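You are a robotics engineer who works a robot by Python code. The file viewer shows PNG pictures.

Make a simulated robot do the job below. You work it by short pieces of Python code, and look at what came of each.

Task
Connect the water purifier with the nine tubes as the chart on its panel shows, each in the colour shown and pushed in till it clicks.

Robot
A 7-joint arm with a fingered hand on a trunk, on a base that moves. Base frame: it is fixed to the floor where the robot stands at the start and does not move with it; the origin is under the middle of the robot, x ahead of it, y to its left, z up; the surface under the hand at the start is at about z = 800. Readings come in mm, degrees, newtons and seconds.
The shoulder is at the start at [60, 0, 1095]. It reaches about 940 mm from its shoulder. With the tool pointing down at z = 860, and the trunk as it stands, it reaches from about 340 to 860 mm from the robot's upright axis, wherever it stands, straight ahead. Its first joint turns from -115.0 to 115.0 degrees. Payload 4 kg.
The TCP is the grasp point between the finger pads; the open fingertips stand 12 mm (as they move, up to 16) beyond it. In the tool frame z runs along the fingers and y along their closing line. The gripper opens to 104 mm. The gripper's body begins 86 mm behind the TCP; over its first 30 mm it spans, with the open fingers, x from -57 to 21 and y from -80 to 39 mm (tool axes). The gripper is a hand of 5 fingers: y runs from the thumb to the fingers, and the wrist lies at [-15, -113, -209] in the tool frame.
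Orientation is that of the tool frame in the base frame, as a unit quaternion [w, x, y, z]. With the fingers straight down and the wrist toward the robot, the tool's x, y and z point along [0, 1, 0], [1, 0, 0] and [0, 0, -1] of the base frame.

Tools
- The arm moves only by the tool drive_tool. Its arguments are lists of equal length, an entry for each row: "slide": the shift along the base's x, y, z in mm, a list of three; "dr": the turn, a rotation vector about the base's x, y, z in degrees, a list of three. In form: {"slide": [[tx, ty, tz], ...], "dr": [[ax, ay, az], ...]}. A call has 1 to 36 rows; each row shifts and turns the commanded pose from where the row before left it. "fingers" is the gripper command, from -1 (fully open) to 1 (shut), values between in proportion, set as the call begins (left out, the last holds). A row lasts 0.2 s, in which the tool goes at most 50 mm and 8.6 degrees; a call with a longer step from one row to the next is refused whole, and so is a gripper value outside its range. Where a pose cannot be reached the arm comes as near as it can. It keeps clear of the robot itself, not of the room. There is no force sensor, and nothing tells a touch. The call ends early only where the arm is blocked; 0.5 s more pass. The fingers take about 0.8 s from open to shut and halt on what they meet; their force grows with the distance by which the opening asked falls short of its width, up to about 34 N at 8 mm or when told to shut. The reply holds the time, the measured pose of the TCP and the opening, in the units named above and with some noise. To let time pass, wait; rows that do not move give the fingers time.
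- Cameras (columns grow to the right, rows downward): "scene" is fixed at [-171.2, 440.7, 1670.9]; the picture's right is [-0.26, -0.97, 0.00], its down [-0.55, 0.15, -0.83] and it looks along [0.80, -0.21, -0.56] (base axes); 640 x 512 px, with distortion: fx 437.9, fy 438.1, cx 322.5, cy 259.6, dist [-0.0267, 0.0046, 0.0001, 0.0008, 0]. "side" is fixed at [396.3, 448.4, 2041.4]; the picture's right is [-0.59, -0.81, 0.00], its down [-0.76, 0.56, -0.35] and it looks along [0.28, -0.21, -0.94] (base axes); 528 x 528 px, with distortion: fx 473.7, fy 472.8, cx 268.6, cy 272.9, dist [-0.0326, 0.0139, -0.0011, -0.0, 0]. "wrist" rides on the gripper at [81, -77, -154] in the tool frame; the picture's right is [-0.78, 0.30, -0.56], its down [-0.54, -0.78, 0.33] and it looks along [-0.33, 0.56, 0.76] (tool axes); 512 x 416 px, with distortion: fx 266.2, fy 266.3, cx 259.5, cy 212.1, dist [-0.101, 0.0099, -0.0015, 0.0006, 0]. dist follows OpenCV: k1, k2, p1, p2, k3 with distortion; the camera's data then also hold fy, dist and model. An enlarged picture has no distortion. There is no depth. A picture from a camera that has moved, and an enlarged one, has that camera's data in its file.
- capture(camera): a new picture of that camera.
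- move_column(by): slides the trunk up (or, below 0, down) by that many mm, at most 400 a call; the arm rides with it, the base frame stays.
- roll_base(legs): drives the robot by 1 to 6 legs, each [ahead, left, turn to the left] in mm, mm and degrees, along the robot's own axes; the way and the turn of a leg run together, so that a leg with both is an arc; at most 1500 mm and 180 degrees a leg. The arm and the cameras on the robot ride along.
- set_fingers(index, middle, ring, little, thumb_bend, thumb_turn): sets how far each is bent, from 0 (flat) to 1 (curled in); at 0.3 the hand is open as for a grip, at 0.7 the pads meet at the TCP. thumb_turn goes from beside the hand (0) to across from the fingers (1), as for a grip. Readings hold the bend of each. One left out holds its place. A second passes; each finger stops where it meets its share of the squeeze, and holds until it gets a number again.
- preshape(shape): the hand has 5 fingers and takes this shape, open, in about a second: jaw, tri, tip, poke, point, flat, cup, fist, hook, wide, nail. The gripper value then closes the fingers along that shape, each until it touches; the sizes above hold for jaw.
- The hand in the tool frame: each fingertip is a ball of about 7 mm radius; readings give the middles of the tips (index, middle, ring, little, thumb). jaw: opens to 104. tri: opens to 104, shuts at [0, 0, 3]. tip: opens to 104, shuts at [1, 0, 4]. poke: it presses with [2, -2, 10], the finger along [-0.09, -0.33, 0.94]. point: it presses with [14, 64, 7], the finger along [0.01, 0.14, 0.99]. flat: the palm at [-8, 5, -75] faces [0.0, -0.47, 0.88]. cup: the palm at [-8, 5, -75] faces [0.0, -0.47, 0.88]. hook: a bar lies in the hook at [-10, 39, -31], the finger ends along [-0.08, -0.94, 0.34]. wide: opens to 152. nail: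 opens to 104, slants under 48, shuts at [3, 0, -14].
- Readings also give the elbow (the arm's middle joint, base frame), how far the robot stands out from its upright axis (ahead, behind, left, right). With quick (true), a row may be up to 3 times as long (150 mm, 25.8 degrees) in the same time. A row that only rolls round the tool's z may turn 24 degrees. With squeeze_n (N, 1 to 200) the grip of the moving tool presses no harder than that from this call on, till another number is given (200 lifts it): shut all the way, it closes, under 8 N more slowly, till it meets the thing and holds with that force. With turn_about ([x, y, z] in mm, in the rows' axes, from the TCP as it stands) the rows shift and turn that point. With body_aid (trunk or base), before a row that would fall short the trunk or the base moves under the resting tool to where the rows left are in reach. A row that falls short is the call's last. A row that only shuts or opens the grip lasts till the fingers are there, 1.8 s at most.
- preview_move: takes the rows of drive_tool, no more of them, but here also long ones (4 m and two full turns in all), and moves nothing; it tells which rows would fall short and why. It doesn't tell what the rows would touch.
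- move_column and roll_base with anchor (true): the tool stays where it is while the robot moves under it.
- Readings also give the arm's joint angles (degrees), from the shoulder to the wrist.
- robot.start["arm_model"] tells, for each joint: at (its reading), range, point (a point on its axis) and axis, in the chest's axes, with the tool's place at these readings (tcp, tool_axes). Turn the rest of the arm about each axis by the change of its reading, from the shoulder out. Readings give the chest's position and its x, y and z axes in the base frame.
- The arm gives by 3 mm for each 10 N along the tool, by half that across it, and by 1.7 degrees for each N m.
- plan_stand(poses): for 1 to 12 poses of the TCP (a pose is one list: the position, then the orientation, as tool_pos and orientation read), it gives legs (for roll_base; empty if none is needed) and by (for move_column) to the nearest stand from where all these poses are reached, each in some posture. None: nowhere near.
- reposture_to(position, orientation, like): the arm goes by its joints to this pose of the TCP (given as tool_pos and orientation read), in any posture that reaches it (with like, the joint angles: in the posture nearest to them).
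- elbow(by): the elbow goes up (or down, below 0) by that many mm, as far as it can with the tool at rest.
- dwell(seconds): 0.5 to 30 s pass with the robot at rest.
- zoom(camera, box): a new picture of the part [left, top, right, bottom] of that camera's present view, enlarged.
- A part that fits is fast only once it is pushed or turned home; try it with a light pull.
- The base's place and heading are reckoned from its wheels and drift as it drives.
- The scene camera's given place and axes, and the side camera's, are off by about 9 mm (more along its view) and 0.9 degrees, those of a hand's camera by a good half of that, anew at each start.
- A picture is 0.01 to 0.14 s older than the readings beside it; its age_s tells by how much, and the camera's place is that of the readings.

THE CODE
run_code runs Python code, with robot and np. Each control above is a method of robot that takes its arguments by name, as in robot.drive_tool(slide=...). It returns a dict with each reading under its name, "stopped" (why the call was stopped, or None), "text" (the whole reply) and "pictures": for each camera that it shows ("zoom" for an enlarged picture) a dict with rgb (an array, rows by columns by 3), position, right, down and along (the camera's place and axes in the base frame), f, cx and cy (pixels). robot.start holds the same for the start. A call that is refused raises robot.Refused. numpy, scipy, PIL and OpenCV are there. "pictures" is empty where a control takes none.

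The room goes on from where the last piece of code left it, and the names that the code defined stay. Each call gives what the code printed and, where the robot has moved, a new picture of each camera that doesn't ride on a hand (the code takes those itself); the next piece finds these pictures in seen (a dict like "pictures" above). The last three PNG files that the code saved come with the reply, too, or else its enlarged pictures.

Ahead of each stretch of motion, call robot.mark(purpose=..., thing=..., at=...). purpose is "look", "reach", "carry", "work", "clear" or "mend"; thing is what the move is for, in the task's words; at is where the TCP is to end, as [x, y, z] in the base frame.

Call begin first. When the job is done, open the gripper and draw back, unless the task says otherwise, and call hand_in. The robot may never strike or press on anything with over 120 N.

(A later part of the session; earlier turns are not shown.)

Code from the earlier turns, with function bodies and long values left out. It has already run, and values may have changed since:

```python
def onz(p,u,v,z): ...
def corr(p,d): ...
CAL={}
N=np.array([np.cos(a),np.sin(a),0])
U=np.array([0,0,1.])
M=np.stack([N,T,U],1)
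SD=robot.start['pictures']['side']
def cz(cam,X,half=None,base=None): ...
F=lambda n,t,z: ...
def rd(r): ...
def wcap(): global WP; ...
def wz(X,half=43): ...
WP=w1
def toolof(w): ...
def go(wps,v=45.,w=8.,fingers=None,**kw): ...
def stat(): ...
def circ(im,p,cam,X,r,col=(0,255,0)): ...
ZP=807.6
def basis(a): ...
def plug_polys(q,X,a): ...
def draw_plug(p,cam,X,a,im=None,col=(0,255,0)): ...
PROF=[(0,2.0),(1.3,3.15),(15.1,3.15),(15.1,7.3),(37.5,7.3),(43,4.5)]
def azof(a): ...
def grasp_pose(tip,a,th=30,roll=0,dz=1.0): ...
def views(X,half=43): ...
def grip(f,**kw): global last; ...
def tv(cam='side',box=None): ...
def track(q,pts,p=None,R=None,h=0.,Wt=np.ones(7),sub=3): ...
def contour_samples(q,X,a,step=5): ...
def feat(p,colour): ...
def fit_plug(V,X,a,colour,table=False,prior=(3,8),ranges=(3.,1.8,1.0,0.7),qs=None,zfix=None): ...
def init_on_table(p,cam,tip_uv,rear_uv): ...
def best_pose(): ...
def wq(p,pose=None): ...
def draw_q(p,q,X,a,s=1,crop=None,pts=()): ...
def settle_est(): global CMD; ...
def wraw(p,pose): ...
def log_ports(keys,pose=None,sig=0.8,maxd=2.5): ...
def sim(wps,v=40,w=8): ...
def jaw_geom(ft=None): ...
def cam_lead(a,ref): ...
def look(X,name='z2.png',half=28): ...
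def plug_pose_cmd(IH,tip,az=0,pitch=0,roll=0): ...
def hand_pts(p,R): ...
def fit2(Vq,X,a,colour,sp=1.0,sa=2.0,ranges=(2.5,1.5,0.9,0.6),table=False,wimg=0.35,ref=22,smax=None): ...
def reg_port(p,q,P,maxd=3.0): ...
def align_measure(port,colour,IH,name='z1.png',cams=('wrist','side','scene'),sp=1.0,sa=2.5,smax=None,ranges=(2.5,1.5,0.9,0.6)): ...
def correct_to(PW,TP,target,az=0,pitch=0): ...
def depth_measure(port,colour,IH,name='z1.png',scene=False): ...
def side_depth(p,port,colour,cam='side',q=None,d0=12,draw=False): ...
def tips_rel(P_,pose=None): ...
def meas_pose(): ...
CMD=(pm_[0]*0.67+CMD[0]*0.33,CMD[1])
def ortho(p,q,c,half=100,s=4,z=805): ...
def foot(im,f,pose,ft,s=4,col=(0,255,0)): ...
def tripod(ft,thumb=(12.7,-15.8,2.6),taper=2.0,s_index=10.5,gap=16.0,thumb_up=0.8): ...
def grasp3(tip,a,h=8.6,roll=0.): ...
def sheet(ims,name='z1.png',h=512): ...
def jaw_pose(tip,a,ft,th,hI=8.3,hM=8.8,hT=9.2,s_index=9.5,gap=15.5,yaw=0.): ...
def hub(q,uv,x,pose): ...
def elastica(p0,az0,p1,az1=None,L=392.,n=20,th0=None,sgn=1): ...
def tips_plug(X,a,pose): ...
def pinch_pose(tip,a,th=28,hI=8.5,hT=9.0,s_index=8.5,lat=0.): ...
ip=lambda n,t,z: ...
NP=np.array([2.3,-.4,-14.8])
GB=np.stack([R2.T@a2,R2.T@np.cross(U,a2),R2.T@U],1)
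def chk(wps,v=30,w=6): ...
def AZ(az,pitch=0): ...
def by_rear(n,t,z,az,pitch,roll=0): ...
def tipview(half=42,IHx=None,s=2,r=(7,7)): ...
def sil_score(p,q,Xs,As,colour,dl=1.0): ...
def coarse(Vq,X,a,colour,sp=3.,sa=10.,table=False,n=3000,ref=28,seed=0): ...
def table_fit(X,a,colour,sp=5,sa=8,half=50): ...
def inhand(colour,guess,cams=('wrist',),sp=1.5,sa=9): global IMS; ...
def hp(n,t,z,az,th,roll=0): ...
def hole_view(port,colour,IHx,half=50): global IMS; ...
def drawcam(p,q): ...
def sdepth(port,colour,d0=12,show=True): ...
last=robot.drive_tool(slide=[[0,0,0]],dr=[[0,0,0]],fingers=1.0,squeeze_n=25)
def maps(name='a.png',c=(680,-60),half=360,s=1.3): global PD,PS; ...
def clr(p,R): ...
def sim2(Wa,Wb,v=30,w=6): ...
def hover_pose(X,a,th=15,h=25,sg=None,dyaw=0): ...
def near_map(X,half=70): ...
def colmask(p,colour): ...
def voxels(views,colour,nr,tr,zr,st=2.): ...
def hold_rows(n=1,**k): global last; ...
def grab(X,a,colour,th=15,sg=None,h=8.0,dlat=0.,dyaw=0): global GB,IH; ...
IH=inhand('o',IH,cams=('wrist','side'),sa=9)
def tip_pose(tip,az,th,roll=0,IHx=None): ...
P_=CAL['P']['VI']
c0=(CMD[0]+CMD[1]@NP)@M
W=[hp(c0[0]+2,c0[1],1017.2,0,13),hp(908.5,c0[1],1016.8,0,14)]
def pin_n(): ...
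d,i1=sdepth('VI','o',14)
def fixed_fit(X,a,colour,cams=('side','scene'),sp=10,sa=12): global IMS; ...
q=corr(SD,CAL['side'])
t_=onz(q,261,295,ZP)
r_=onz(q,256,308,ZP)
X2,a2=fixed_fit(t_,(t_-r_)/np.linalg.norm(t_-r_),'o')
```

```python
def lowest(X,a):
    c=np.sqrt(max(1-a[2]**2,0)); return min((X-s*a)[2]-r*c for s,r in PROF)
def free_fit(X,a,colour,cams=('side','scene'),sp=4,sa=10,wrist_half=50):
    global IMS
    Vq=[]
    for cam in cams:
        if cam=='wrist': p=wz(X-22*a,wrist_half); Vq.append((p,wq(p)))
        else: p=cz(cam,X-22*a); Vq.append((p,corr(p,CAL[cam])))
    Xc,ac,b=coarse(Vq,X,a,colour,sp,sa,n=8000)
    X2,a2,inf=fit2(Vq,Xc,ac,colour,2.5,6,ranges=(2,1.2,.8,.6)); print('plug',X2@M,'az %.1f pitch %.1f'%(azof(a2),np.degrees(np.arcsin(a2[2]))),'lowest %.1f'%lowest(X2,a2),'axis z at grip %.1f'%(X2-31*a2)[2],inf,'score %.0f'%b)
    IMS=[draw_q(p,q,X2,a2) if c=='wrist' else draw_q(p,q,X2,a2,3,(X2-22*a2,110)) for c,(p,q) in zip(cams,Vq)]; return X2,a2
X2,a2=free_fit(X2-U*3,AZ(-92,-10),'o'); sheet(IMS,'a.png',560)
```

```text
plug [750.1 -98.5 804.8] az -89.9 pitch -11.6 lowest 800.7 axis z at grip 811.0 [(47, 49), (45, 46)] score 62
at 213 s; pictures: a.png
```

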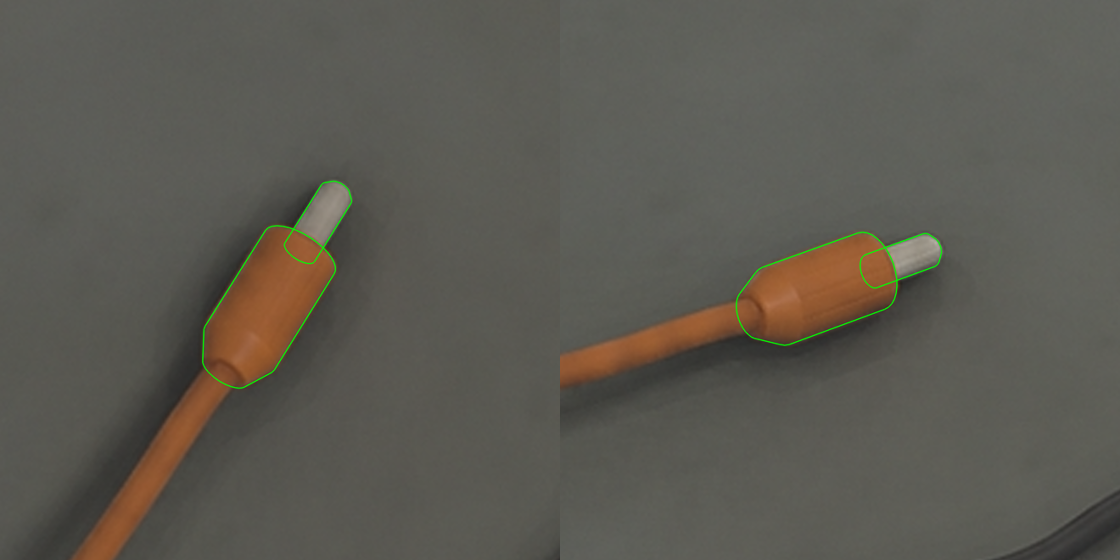

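```python
ah=AZ(azof(a2)); g=(X2-31.5*a2)@M
robot.mark(purpose='reach',thing='second orange tube, free end',at=list(map(float,hp(*g,azof(a2),12)[0])))
W=[hp(868,196,1040,-2,24),hp(800,120,1020,-30,20),hp(752,10,930,-66,15),hp(g[0]-1,g[1]+3,862,-87,12),hp(g[0],g[1],834,azof(a2),12)]
Q=chk(W,40,8); print(Q[::3].round())
```

```text
clearance {'cam': 51, 'wrist': 14, 'flange': 62, 'thumb': 49} end q [ 13.  93.  40.  37. 131. -98.  17.] min|J6| 87.0 margin [ 98.  62. 105.  35.  33.  15. 145.] maxstep 7.0
[[ -14.   71.   40.   50.   99.  -87.  -27.]
 [  -9.   69.   42.   56.  108.  -97.  -11.]
 [  -1.   71.   42.   59.  118. -100.    4.]
 [   7.   79.   41.   55.  125.  -99.   14.]
 [  14.   90.   40.   41.  131.  -98.   17.]]
at 213 s; pictures: none, as the robot has not moved
```

```python
go(W,v=40,w=8,fingers=0.54); stat()
X2,a2=free_fit(X2,a2,'o',cams=('wrist',),sp=1.5,sa=3)
sheet(IMS+[cz('scene',X2-30*a2,50)['rgb']],'a.png',560)
```

```text
t 217.6 cmd [749.6 -68.5 819. ] read [749.2 -69.3 816.2] cam [749.6 -69.3 816.5] dR read/cam [-0.2 -0.3 -0.1] [-0.3 -0.2 -0.2]
 w 24.1 tips [1.8, 18.5, -14.5] [2.0, -18.9, -14.6] q [13.0, 93.1, 40.1, 37.2, 130.2, -98.1, 17.9]
plug [749.  -98.5 805.6] az -90.4 pitch -11.8 lowest 801.5 axis z at grip 811.9 [(124, 138)] score 32
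at 218 s; pictures: scene, side, a.png
```

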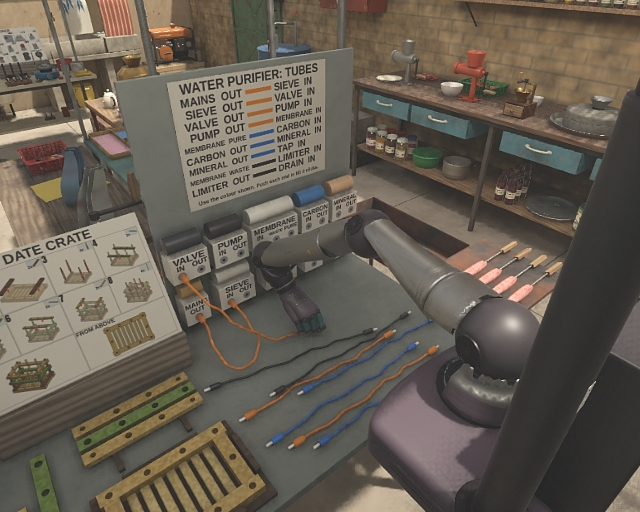

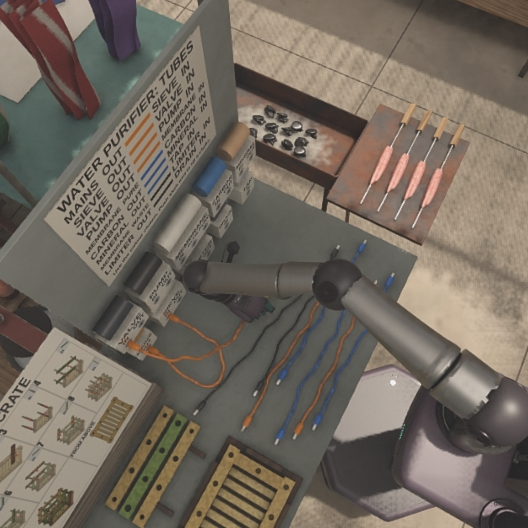

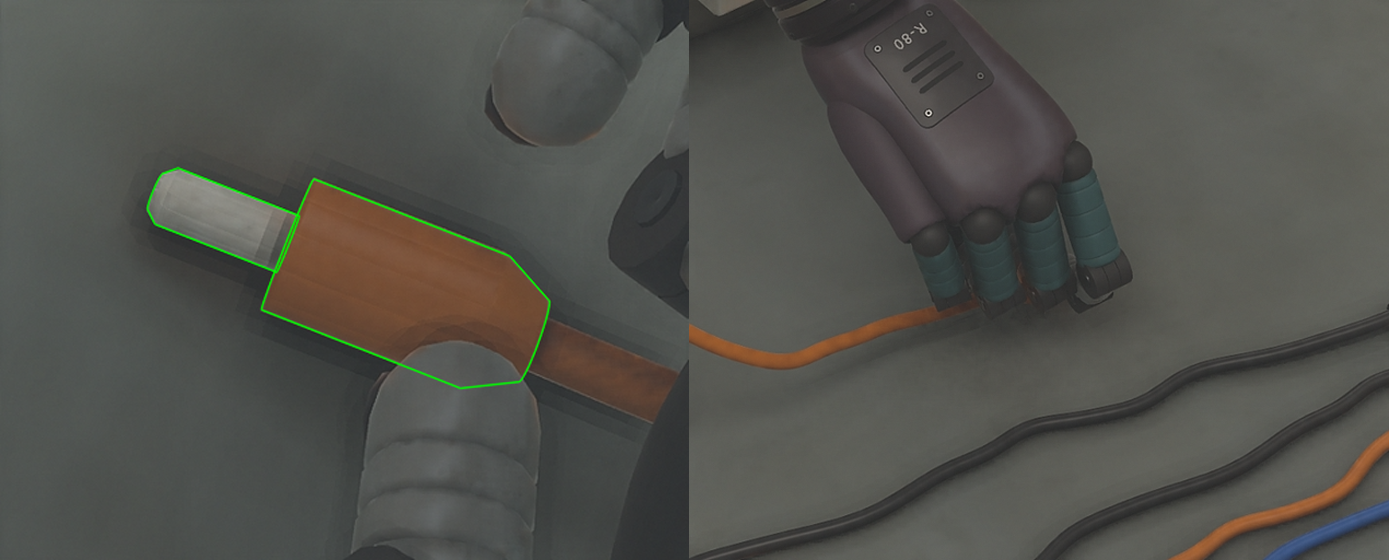

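```python
grab(X2,a2,'o',th=12,sg=32,h=9.3)
sheet(IMS,'a.png',500)
```

```text
t 220.9 cmd [748.8 -68.  794.3] read [750.2 -68.8 794.3] cam [749.6 -68.1 794.5] dR read/cam [-0.3 -0.2 -0.3] [-0.3 -0.1 -0.2]
 w 10.2 tips [3.2, 11.7, -13.6] [3.4, -13.6, -15.3] q [11.8, 96.4, 40.0, 33.2, 129.9, -97.7, 17.0]
tip [749.9 -97.7 804.5] az -90.5 pitch -12.3 | tool tip [30.9 -0.6 -3.7] theta 24.5 psi 0.0 cam lead 12.4 [(126, 144)] score 33
   index [-29.3 -12.3  -2.5] thumb [-29.8  13.   -0.8] middle [-56.2   3.3  28.7]
at 221 s; pictures: scene, side, a.png
```

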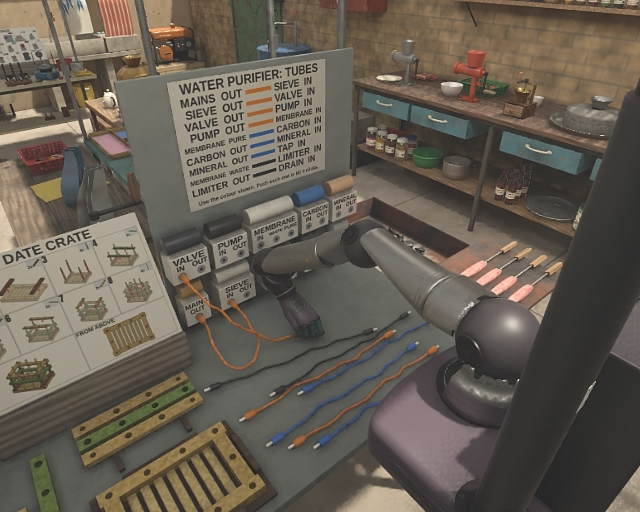

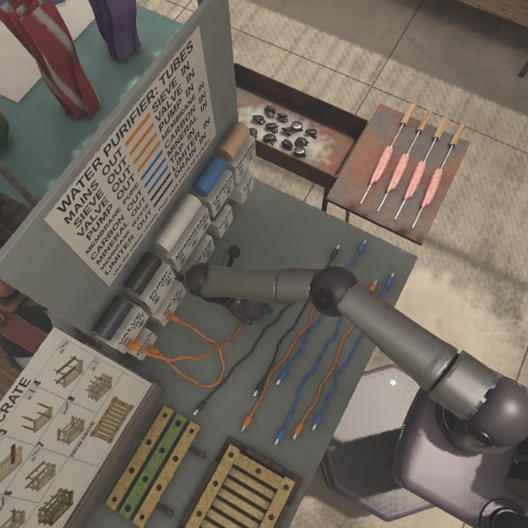

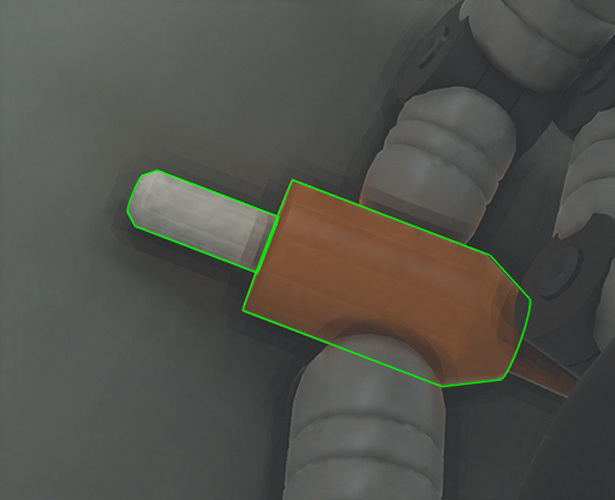

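```python
P_=CAL['P']['SO']; Pt=P_@M; print(Pt)
robot.mark(purpose='carry',thing='second orange tube, free end to SIEVE OUT',at=list(map(float,hp(870,Pt[1],874,0,28)[0])))
c0=(CMD[0]+CMD[1]@NP)@M
go([hp(c0[0],c0[1],c0[2]+6,-90.4,12)],v=6,fingers=1.0,squeeze_n=18)
W=[hp(752,-67,830,-86,15),hp(772,-60,846,-70,20),hp(805,-44,858,-49,25),hp(835,-17,867,-27,28),hp(857,12,872,-10,28),hp(869,Pt[1],873.5,0,28)]
chk(W,20,6); go(W,v=20,w=6,fingers=1.0,squeeze_n=25); stat()
IH=inhand('o',IH,cams=('wrist','side'),sa=9)
sheet(IMS+[cz('scene',F(800,60,900),90)['rgb']],'a.png',560)
```

```text
[918.7  32.7 875.2]
clearance {'cam': 23, 'wrist': 16, 'flange': 63, 'thumb': 55} end q [ -0.  78.  27.  67.  87. -62. -10.] min|J6| 62.0 margin [100.  61. 108.  34.  35.  17. 155.] maxstep 3.0
t 226.7 cmd [873.9  32.3 859.4] read [873.6  31.  858.9] cam [875.8  32.7 858.5] dR read/cam [ 0.3 -0.2 -0.1] [ 0.2 -0.  -0.2]
 w 7.8 tips [3.6, 10.7, -14.6] [2.5, -13.5, -16.0] q [0.1, 77.3, 26.9, 67.9, 87.2, -62.0, -9.3]
tip [899.7  33.1 876.5] az 1.8 pitch 3.6 | tool tip [30.6 -1.1 -3.6] theta 24.4 psi -1.9 cam lead 15.4 [(130, 144), (26, 55)] score 49
   index [-29.5 -10.8  -1.2] thumb [-30.3  13.4  -0.2] middle [-58.    2.4  33.6]
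at 227 s; pictures: scene, side, a.png
```

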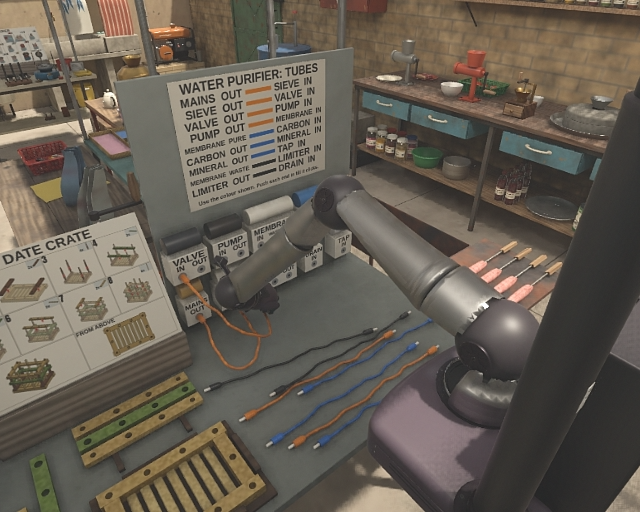

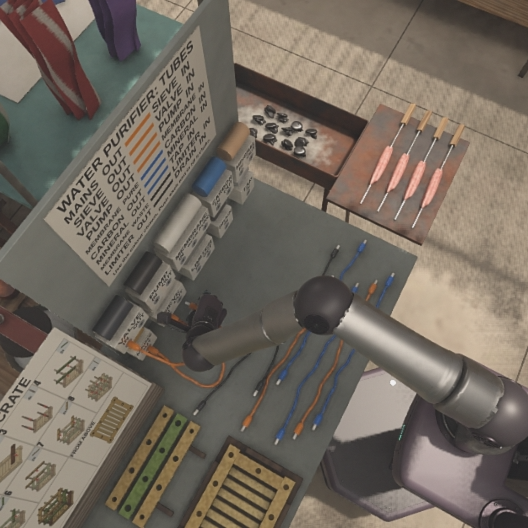

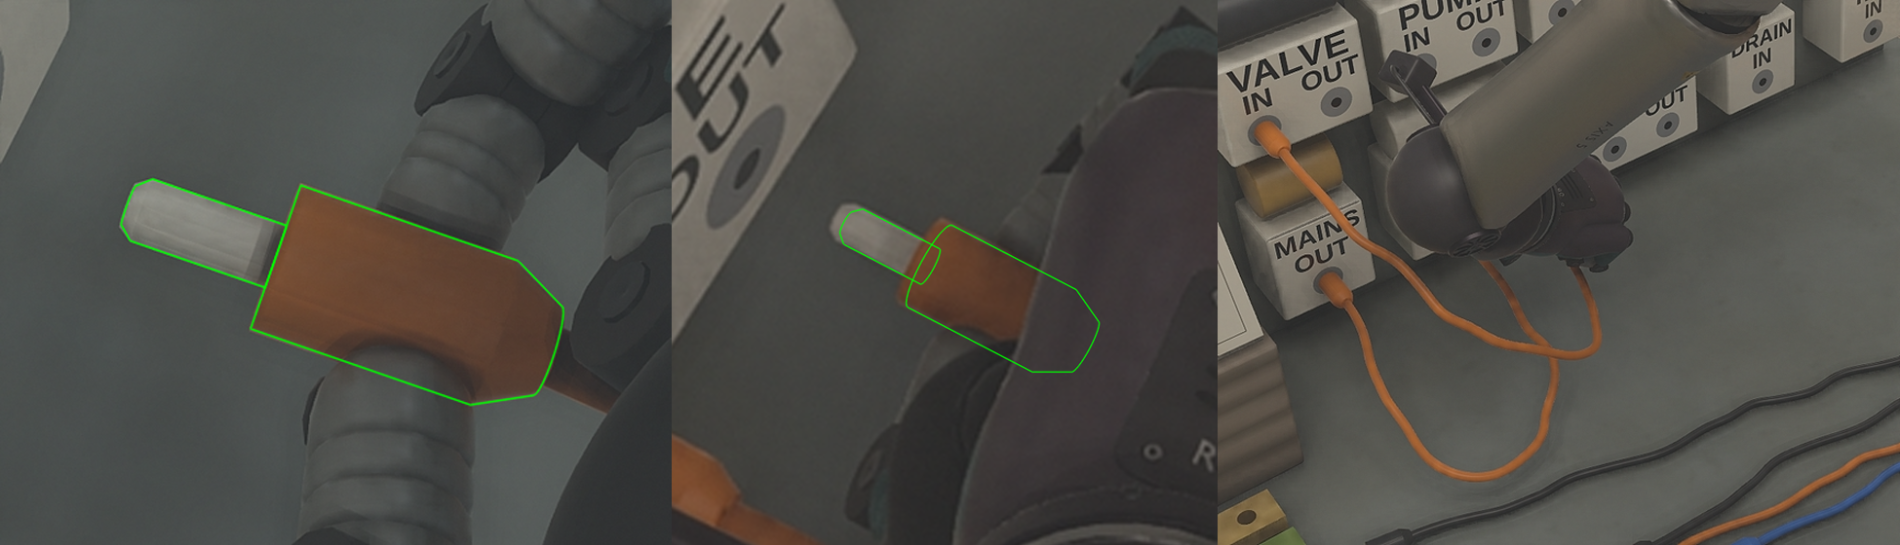

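```python
IH,PW,TP=align_measure('SO','o',IH,name='z1.png',cams=('wrist','side'))
robot.mark(purpose='work',thing='push orange tube into SIEVE OUT',at=list(map(float,hp(904,Pt[1],874,0,30)[0])))
err=PW[0]-(TP[0]+TP[1]@IH[0]); print(err@M)
go([tip_pose(P_+F(-5,0,-.2),0,27.5),tip_pose(P_+F(7.5,0,.3),0,27.5)],v=5,w=2); stat()
IHb,PW,TP=hole_view('SO','o',IH); sheet(IMS,'a.png',560)
```

```text
wrist port (array([ 1.2, -0.4,  0.4]), np.float64(0.41)) | side port (array([-0.2,  0. , -0. ]), np.float64(0.39)) | 
 tip-port (n,t,z) [-17.8   0.3   2.5] az 1.9 pitch 3.7 predicted [-19.    0.3   1.3] [(129, 144), (38, 55)]
[0. 0. 0.]
t 228.6 cmd [899.6  31.6 857. ] read [897.5  30.7 855.5] cam [899.5  30.4 856.7] dR read/cam [ 0.3 -0.2 -0.2] [ 0.3 -0.2 -0.3]
 w 7.8 tips [3.6, 10.7, -14.6] [2.1, -13.1, -15.4] q [-0.5, 80.3, 27.7, 60.5, 88.9, -62.2, -14.8]
 tip-port [ 4.3 -0.6  1.1] az 0.8 pitch 3.7 hand says [ 6.4 -1.3 -0.5] [(75, 90), (18, 37)] | theta 24.0 index [-28.7 -12.   -3.9] thumb [-29.9  11.8  -3.7] cam clr 6
at 229 s; pictures: scene, side, z1.png, a.png
```

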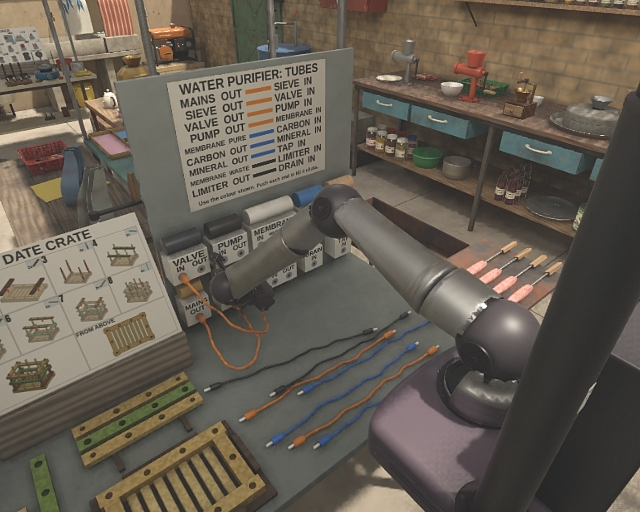

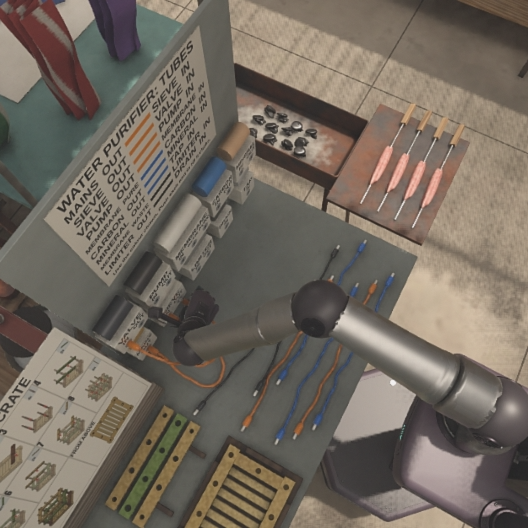

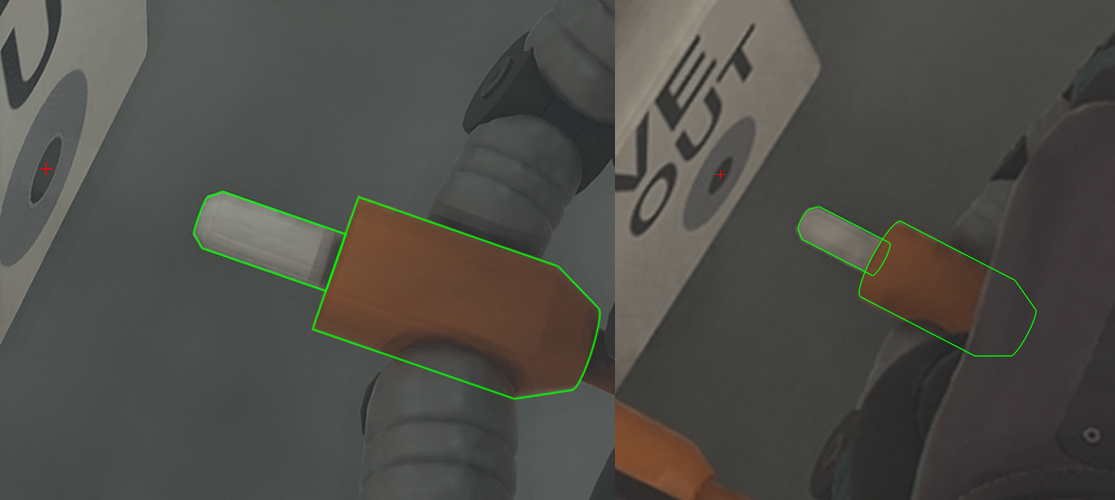

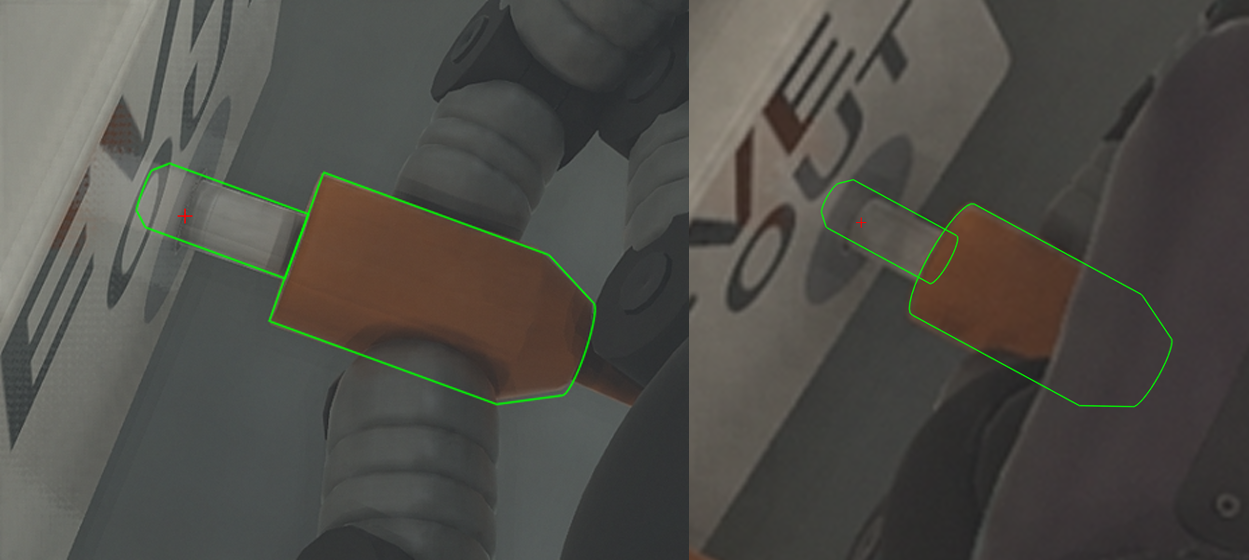

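```python
c0=pin_n(); print(c0,clr(*hp(904.5,32.2,872.4,2,30.5)))
W=[hp(c0[0]+3,32.2,872.6,1,29.3),hp(908,32.2,872.2,2,30.5)]
go(W,v=3.3,w=2); stat(); print(pin_n())
d,i1=sdepth('SO','o',13)
sheet([wz(P_-20*N,55)['rgb'],i1],'a.png',560)
```

```text
[893.7  30.9 870.3] {'cam': np.float64(6.4861926146553515), 'wrist': np.float64(89.5306949511936), 'flange': np.float64(50.367726387231755), 'thumb': np.float64(23.535285462635557)}
t 230.2 cmd [913.5  32.  858.3] read [905.7  31.1 856.1] cam [906.3  31.8 856.7] dR read/cam [ 0.1 -0.  -0.7] [ 0.1  0.1 -0.8]
 w 8.8 tips [3.6, 10.7, -14.6] [0.2, -12.6, -17.1] q [-0.8, 80.7, 26.5, 60.6, 86.0, -60.0, -12.1]
[900.5  31.8 870.3]
  side depth (array([13. , -0.9,  0. ]), 0.0, [(13, 37)])
at 230 s; pictures: scene, side, a.png
```

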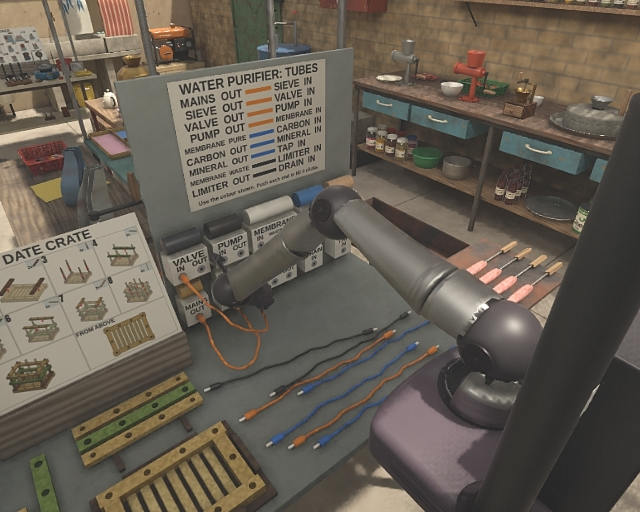

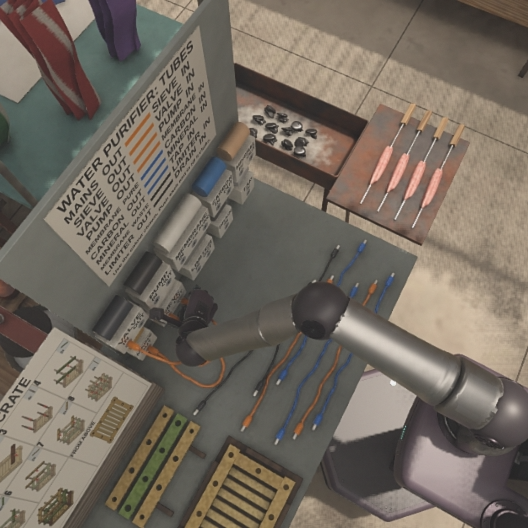

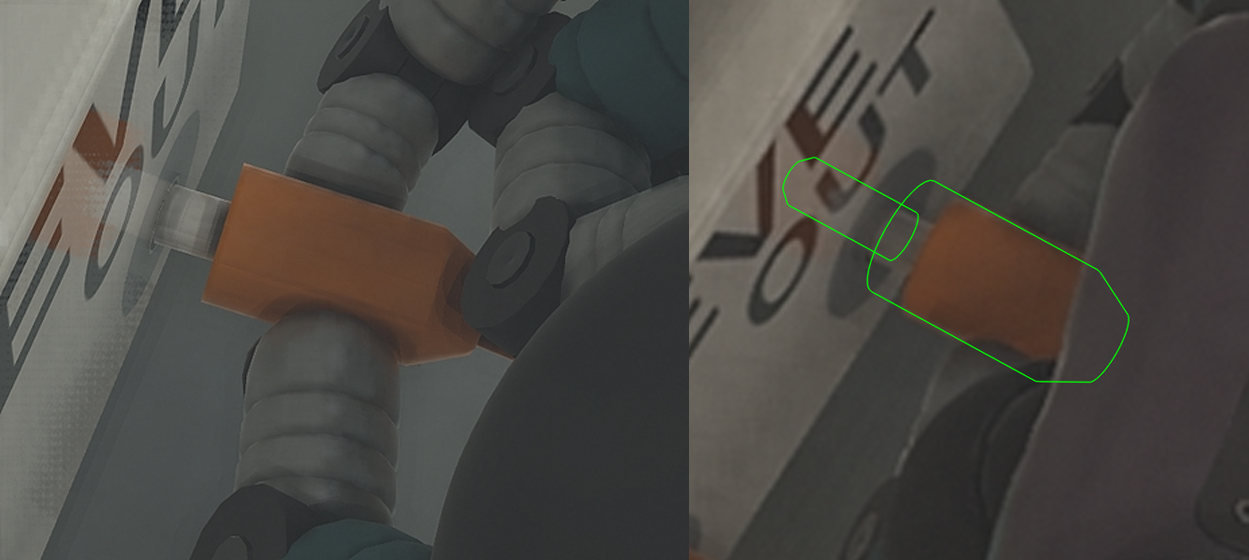

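```python
def rear_push(port,colour,depth,th=25,roll=0,az=0,dz=0.8,dt=0.):
    """from an open pinch round the plug: slide behind the sleeve, shut, press home, pull lightly"""
    Pt=CAL['P'][port]@M; n0=Pt[0]+depth-47.3
    go([hp(n0,Pt[1]+dt,Pt[2]+dz+.4,az,th,roll)],v=9,w=3)
    hold_rows(fingers=1.0,squeeze_n=25); stat()
    go([hp(Pt[0]-27.2,Pt[1]+dt,Pt[2]+dz-.5,az,th,roll)],v=4); stat(); print(pin_n())
    i0=wz(CAL['P'][port]-20*N,55)['rgb']; d,i1=sdepth(port,colour,14.5); return d,[i0,i1]
def tug(port,th=25,roll=0,az=0,back=3.5):
    c=pin_n(); Pt=CAL['P'][port]@M; cc=(CMD[0]+CMD[1]@NP)@M
    go([(CMD[0]+N*(c[0]-back-1.0-cc[0]),CMD[1])],v=5); stat(); print('pulled',pin_n()-c)
go([hp(900,31.8,871.3,1,29.5)],v=8,w=3)
hold_rows(fingers=0.6)
d,ims=rear_push('SO','o',8.5,dt=-.4)
sheet(ims,'a.png',560)
```

```text
t 236.1 cmd [884.1  31.9 862. ] read [882.7  31.3 861.5] cam [884.7  31.2 861.5] dR read/cam [ 0.  -0.2 -0.3] [ 0.  -0.  -0.5]
 w 2.8 tips [3.8, 6.9, -14.5] [1.4, -9.8, -15.6] q [0.2, 78.6, 28.5, 63.2, 90.5, -63.8, -16.4]
t 237.4 cmd [895.7  31.9 861.1] read [889.9  31.5 859. ] cam [890.8  31.7 859.5] dR read/cam [ 0.1  0.1 -0.4] [-0.   0.1 -0.5]
 w 1.0 tips [4.6, 6.3, -14.0] [1.4, -9.8, -15.6] q [-0.1, 79.9, 28.6, 60.4, 90.9, -63.9, -18.2]
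[886.2  32.  873.7]
  side depth (array([15.3,  0. , -0. ]), 0.3, [(35, 37)])
at 237 s; pictures: scene, side, a.png
```

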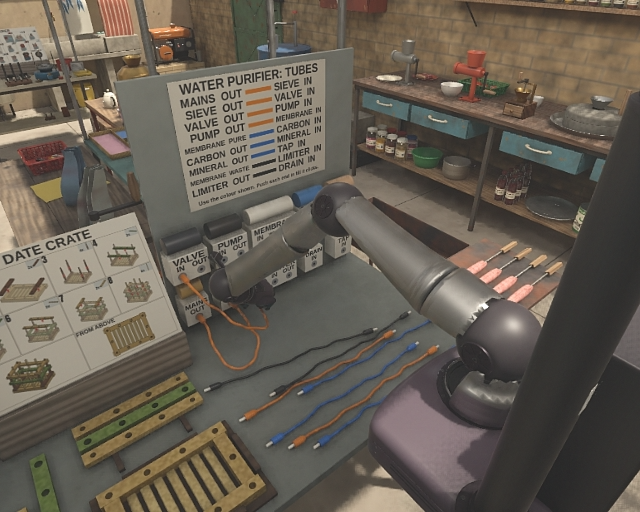

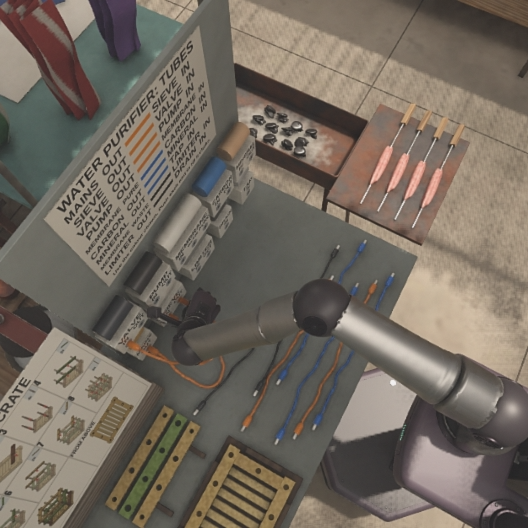

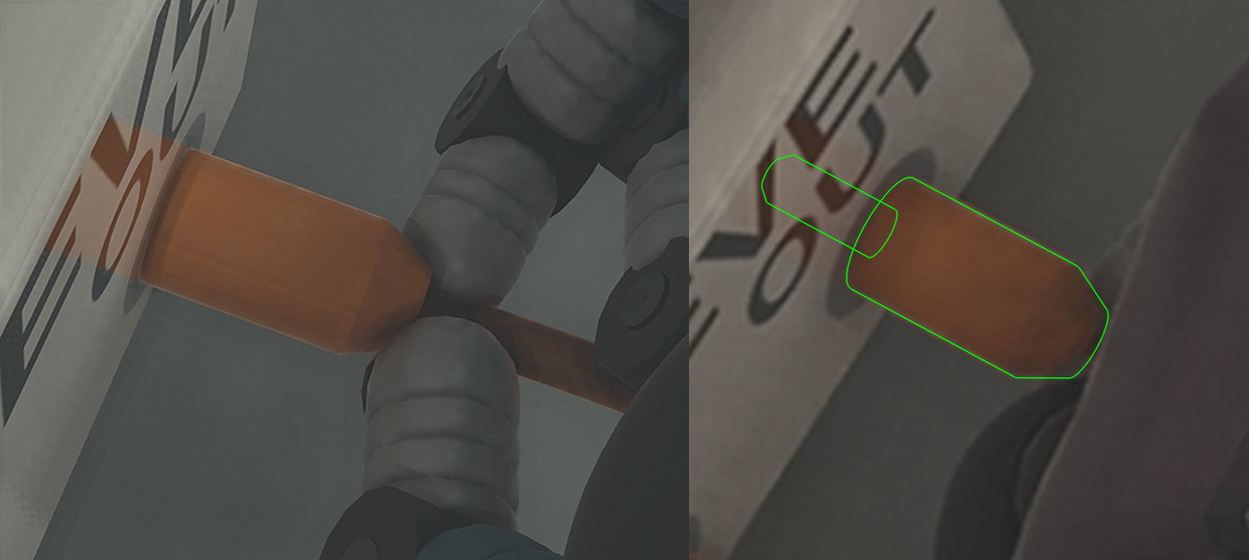

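```python
tug('SO'); d,_=sdepth('SO','o',15)
X2,a2=fixed_fit(F(644,-211,ZP),AZ(-110),'k',sp=4,sa=6); im0=IMS
def let_go(f=0.55,up=22,back=8):
    c=pin_n(); R=CMD[1]; go([(F(*c)-R@NP,R)],v=6,fingers=f); return (F(c[0]-back,c[1],c[2]+up)-R@NP,R)
g=(X2-31*a2)@M; az=azof(a2)
robot.mark(purpose='clear',thing='orange tube at SIEVE OUT',at=list(map(float,hp(878,32,897,0,25)[0])))
w0=let_go()
robot.mark(purpose='reach',thing='first black tube, right end',at=list(map(float,hp(*g,az,15)[0])))
W=[w0,hp(835,-15,920,-18,23),hp(730,-120,895,-68,18),hp(g[0]+3,g[1]+3,850,az+4,15),hover_pose(X2,a2,h=30)]
Q=chk(W,40,8); print(Q[::3].round())
```

```text
t 238.4 cmd [885.9  31.9 861.1] read [888.8  29.5 860.5] cam [888.5  32.  860.3] dR read/cam [-0.1 -0.2 -0.3] [ 0.  -0.1 -0.4]
 w 0.6 tips [4.3, 6.3, -12.6] [1.4, -9.8, -15.6] q [0.1, 79.0, 28.5, 62.2, 90.4, -63.8, -16.9]
pulled [-1.8 -0.9  1.1]
  side depth (array([15.4, -0.1, -0. ]), 0.5, [(36, 37)])
plug [ 639.4 -208.4  807.6] az -104.1 [(0, 51), (41, 49)] score 26
clearance {'cam': 14, 'wrist': 71, 'flange': 65, 'thumb': 43} end q [ 31.  83.  31.  63. 137. -85.  27.] min|J6| 65.0 margin [ 81.  72. 115.  61.  27.  26. 145.] maxstep 5.0
[[  1.  76.  29.  65.  91. -65. -17.]
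 [  5.  73.  31.  68. 103. -77.  -9.]
 [ 10.  74.  32.  66. 113. -84.   1.]
 [ 17.  76.  32.  64. 124. -89.  11.]
 [ 28.  78.  32.  67. 133. -86.  22.]]
at 239 s; pictures: scene, side, 784_zoom.png, 785_zoom.png, 786_zoom.png
```

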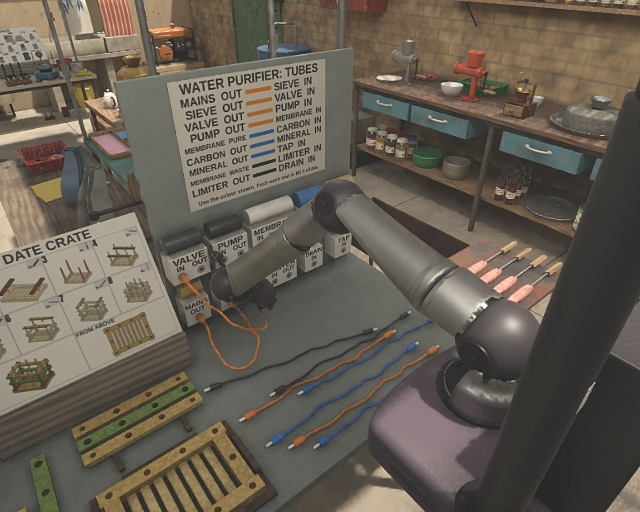

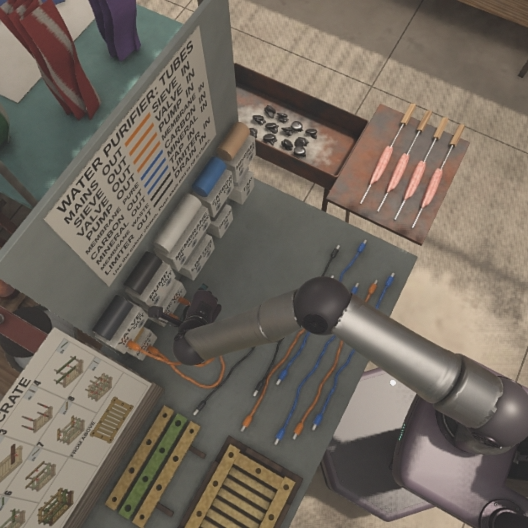

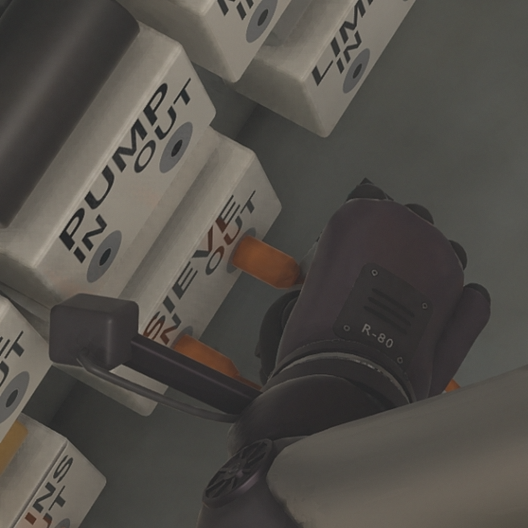

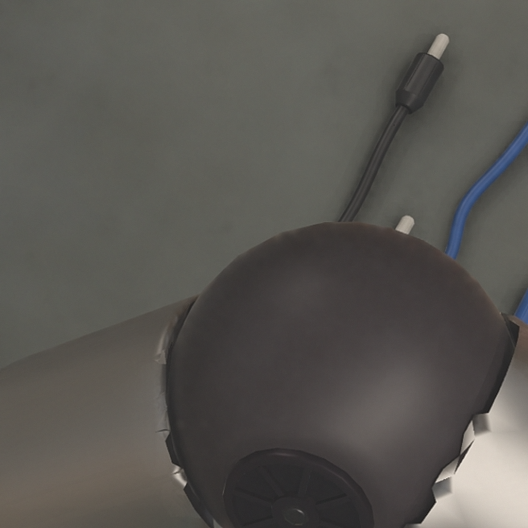

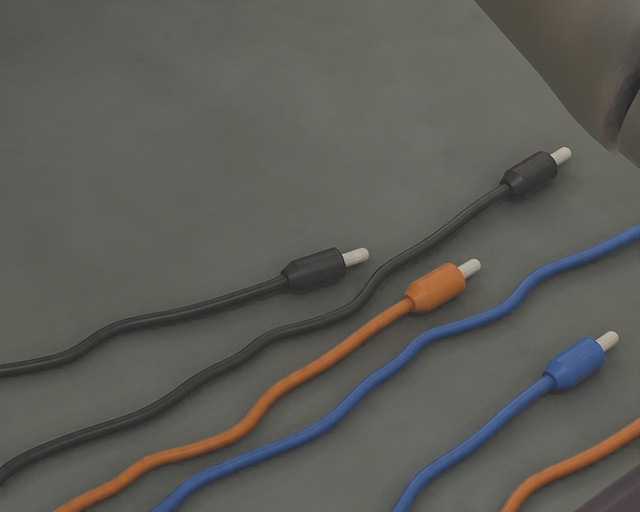

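```python
go(W,v=40,w=8,fingers=0.6); stat()
X2,a2,img=table_fit(X2,a2,'k',sp=3,sa=5)
im,f=near_map(X2-30*a2)
sheet([img,im,cz('scene',F(800,60,880),90)['rgb']],'a.png',560)
```

```text
t 243.4 cmd [ 646.1 -179.8  815.1] read [ 647.5 -182.2  815. ] cam [ 648.  -181.4  815.5] dR read/cam [-0.3 -0.  -0.2] [-0.3 -0.  -0.3]
 w 21.1 tips [2.9, 18.3, -14.2] [2.1, -18.0, -14.6] q [30.9, 83.0, 31.5, 62.3, 136.3, -85.5, 27.0]
plug [ 638.2 -207.2  807.6] az -105.3 [(105, 136)] score 24 was [ 639.4 -208.4  807.6] -104.1
at 243 s; pictures: scene, side, a.png
```

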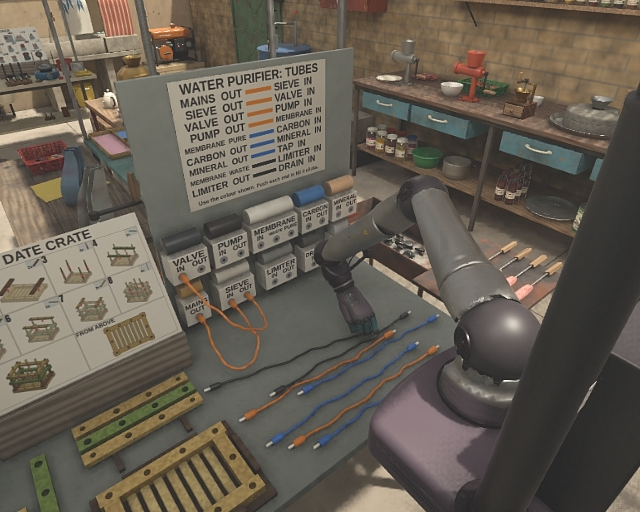

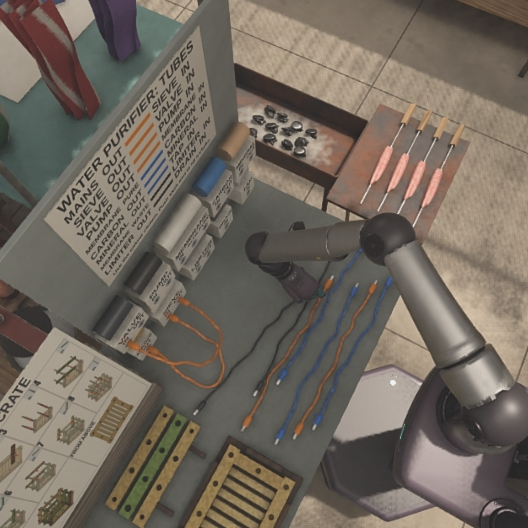

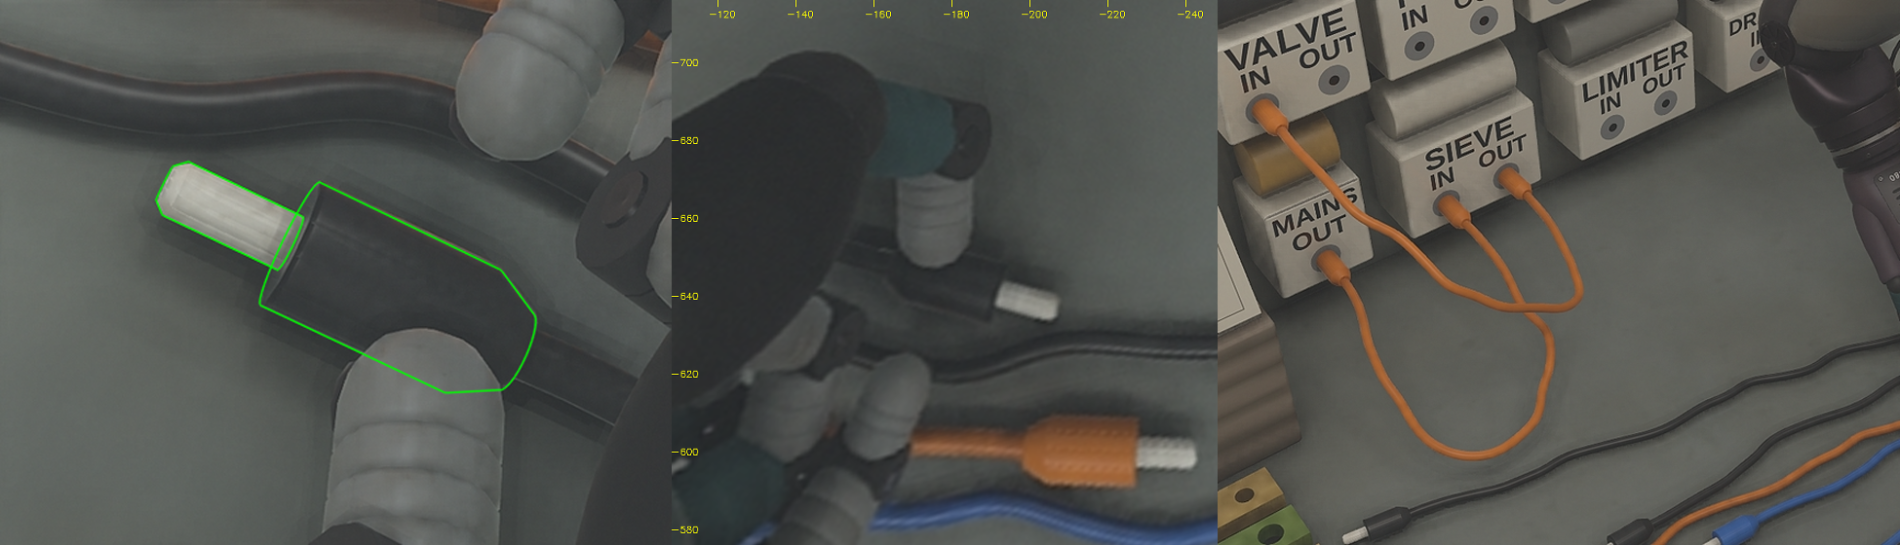

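```python
def grab(X,a,colour,th=15,sg=None,h=8.0,dlat=0.,dyaw=0,tol=2.6):
    global GB,IH
    ah=AZ(azof(a)); w1=hover_pose(X+dlat*np.cross(U,ah),a,th,h,sg,dyaw); hz=(CMD[0]-w1[0])[2]
    W=[(w1[0]+U*min(11,hz*.6),w1[1]),w1] if hz>12 else [w1]
    go(W,v=8,w=4); wcap(); c=pin_n(); print('down at',c,'tips',last['fingertips'][0],last['fingertips'][4])
    if c[2]>800+h+tol: print('NOT DOWN'); return None
    hold_rows(fingers=1.0,squeeze_n=5); stat()
    R=w1[1]; GB=np.stack([R.T@ah,R.T@np.cross(U,ah),R.T@U],1); pt,Rt=best_pose()
    IH=inhand(colour,(Rt.T@(X-pt),Rt.T@a),sp=1.2,sa=4); return IH
r=grab(X2,a2,'k',sg=32,dlat=1.8,h=8.3)
sheet(IMS if r else [tipview(55)],'a.png',500)
```

```text
down at [ 649.7 -176.3  809.7] tips [2.9, 18.3, -14.2] [2.1, -18.0, -14.6]
t 246.6 cmd [ 647.6 -178.2  793.4] read [ 648.1 -178.8  794.6] cam [ 648.6 -177.   794.5] dR read/cam [-0.2  0.4 -0.1] [-0.2  0.4 -0.2]
 w 14.4 tips [3.0, 13.9, -13.6] [3.0, -12.1, -16.0] q [30.0, 86.2, 31.2, 59.1, 136.4, -85.4, 27.3]
tip [ 638.2 -207.3  806. ] az -106.3 pitch -7.0 | tool tip [32.9  1.8 -3.3] theta 22.2 psi 0.9 cam lead 16.2 [(95, 144)] score 23
   index [-31.4 -12.6  -1.8] thumb [-32.7  13.4   0.4] middle [-58.3   4.9  29.2]
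at 247 s; pictures: scene, side, a.png
```

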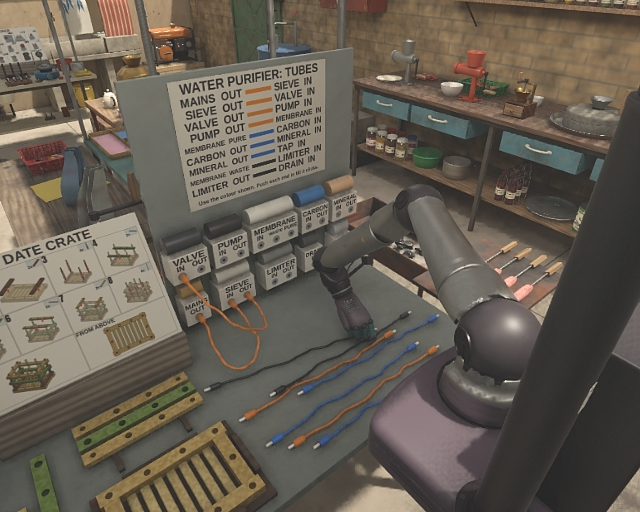

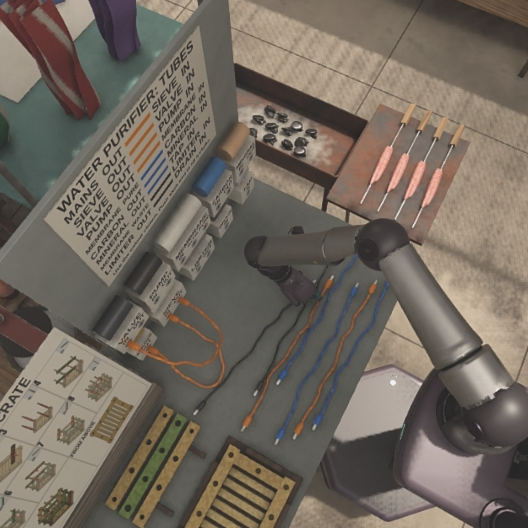

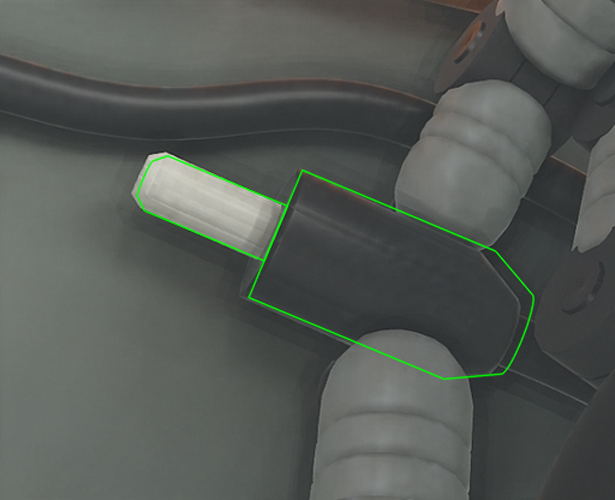

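```python
P_=CAL['P']['DI']; Pt=P_@M; print(Pt); az=azof(a2)
robot.mark(purpose='carry',thing='first black tube, right end to DRAIN IN',at=list(map(float,hp(870,Pt[1],868,0,28)[0])))
c0=(CMD[0]+CMD[1]@NP)@M
hold_rows(fingers=1.0,squeeze_n=16); print(last['width'],last['fingertips'])
go([hp(c0[0],c0[1],c0[2]+8,az,15),hp(c0[0]+8,c0[1]-6,835,az+3,17)],v=9); stat()
th_=np.radians(14); IH=inhand('k',(np.array([33.5,1.5,-5.5]),np.array([np.cos(th_),0,np.sin(th_)])),sp=1.2,sa=3.5)
sheet(IMS+[tipview(50)],'a.png',600)
```

```text
[ 918.7 -207.4  875.2]
12.4 [[3.0, 13.9, -13.6], [-8.5, -2.3, -58.6], [-25.1, -4.5, -64.3], [-36.8, -5.5, -69.3], [2.7, -9.7, -16.3]]
t 249.0 cmd [ 655.5 -184.8  820.2] read [ 657.1 -185.   820.5] cam [ 656.4 -184.9  819.8] dR read/cam [-0.3 -0.2 -0.3] [-0.2 -0.2 -0.3]
 w 11.7 tips [2.2, 13.0, -13.7] [2.7, -9.7, -16.3] q [29.4, 83.1, 31.0, 60.9, 135.0, -86.7, 26.9]
tip [ 647.6 -215.   833.7] az -101.7 pitch 2.3 | tool tip [33.9  2.  -3.8] theta 14.8 psi -0.8 cam lead 42.2 [(117, 141)] score 26
   index [-33.3 -10.5   1.5] thumb [-33.2  12.2   4.2] middle [-54.9   5.1  42.2]
at 249 s; pictures: scene, side, a.png
```

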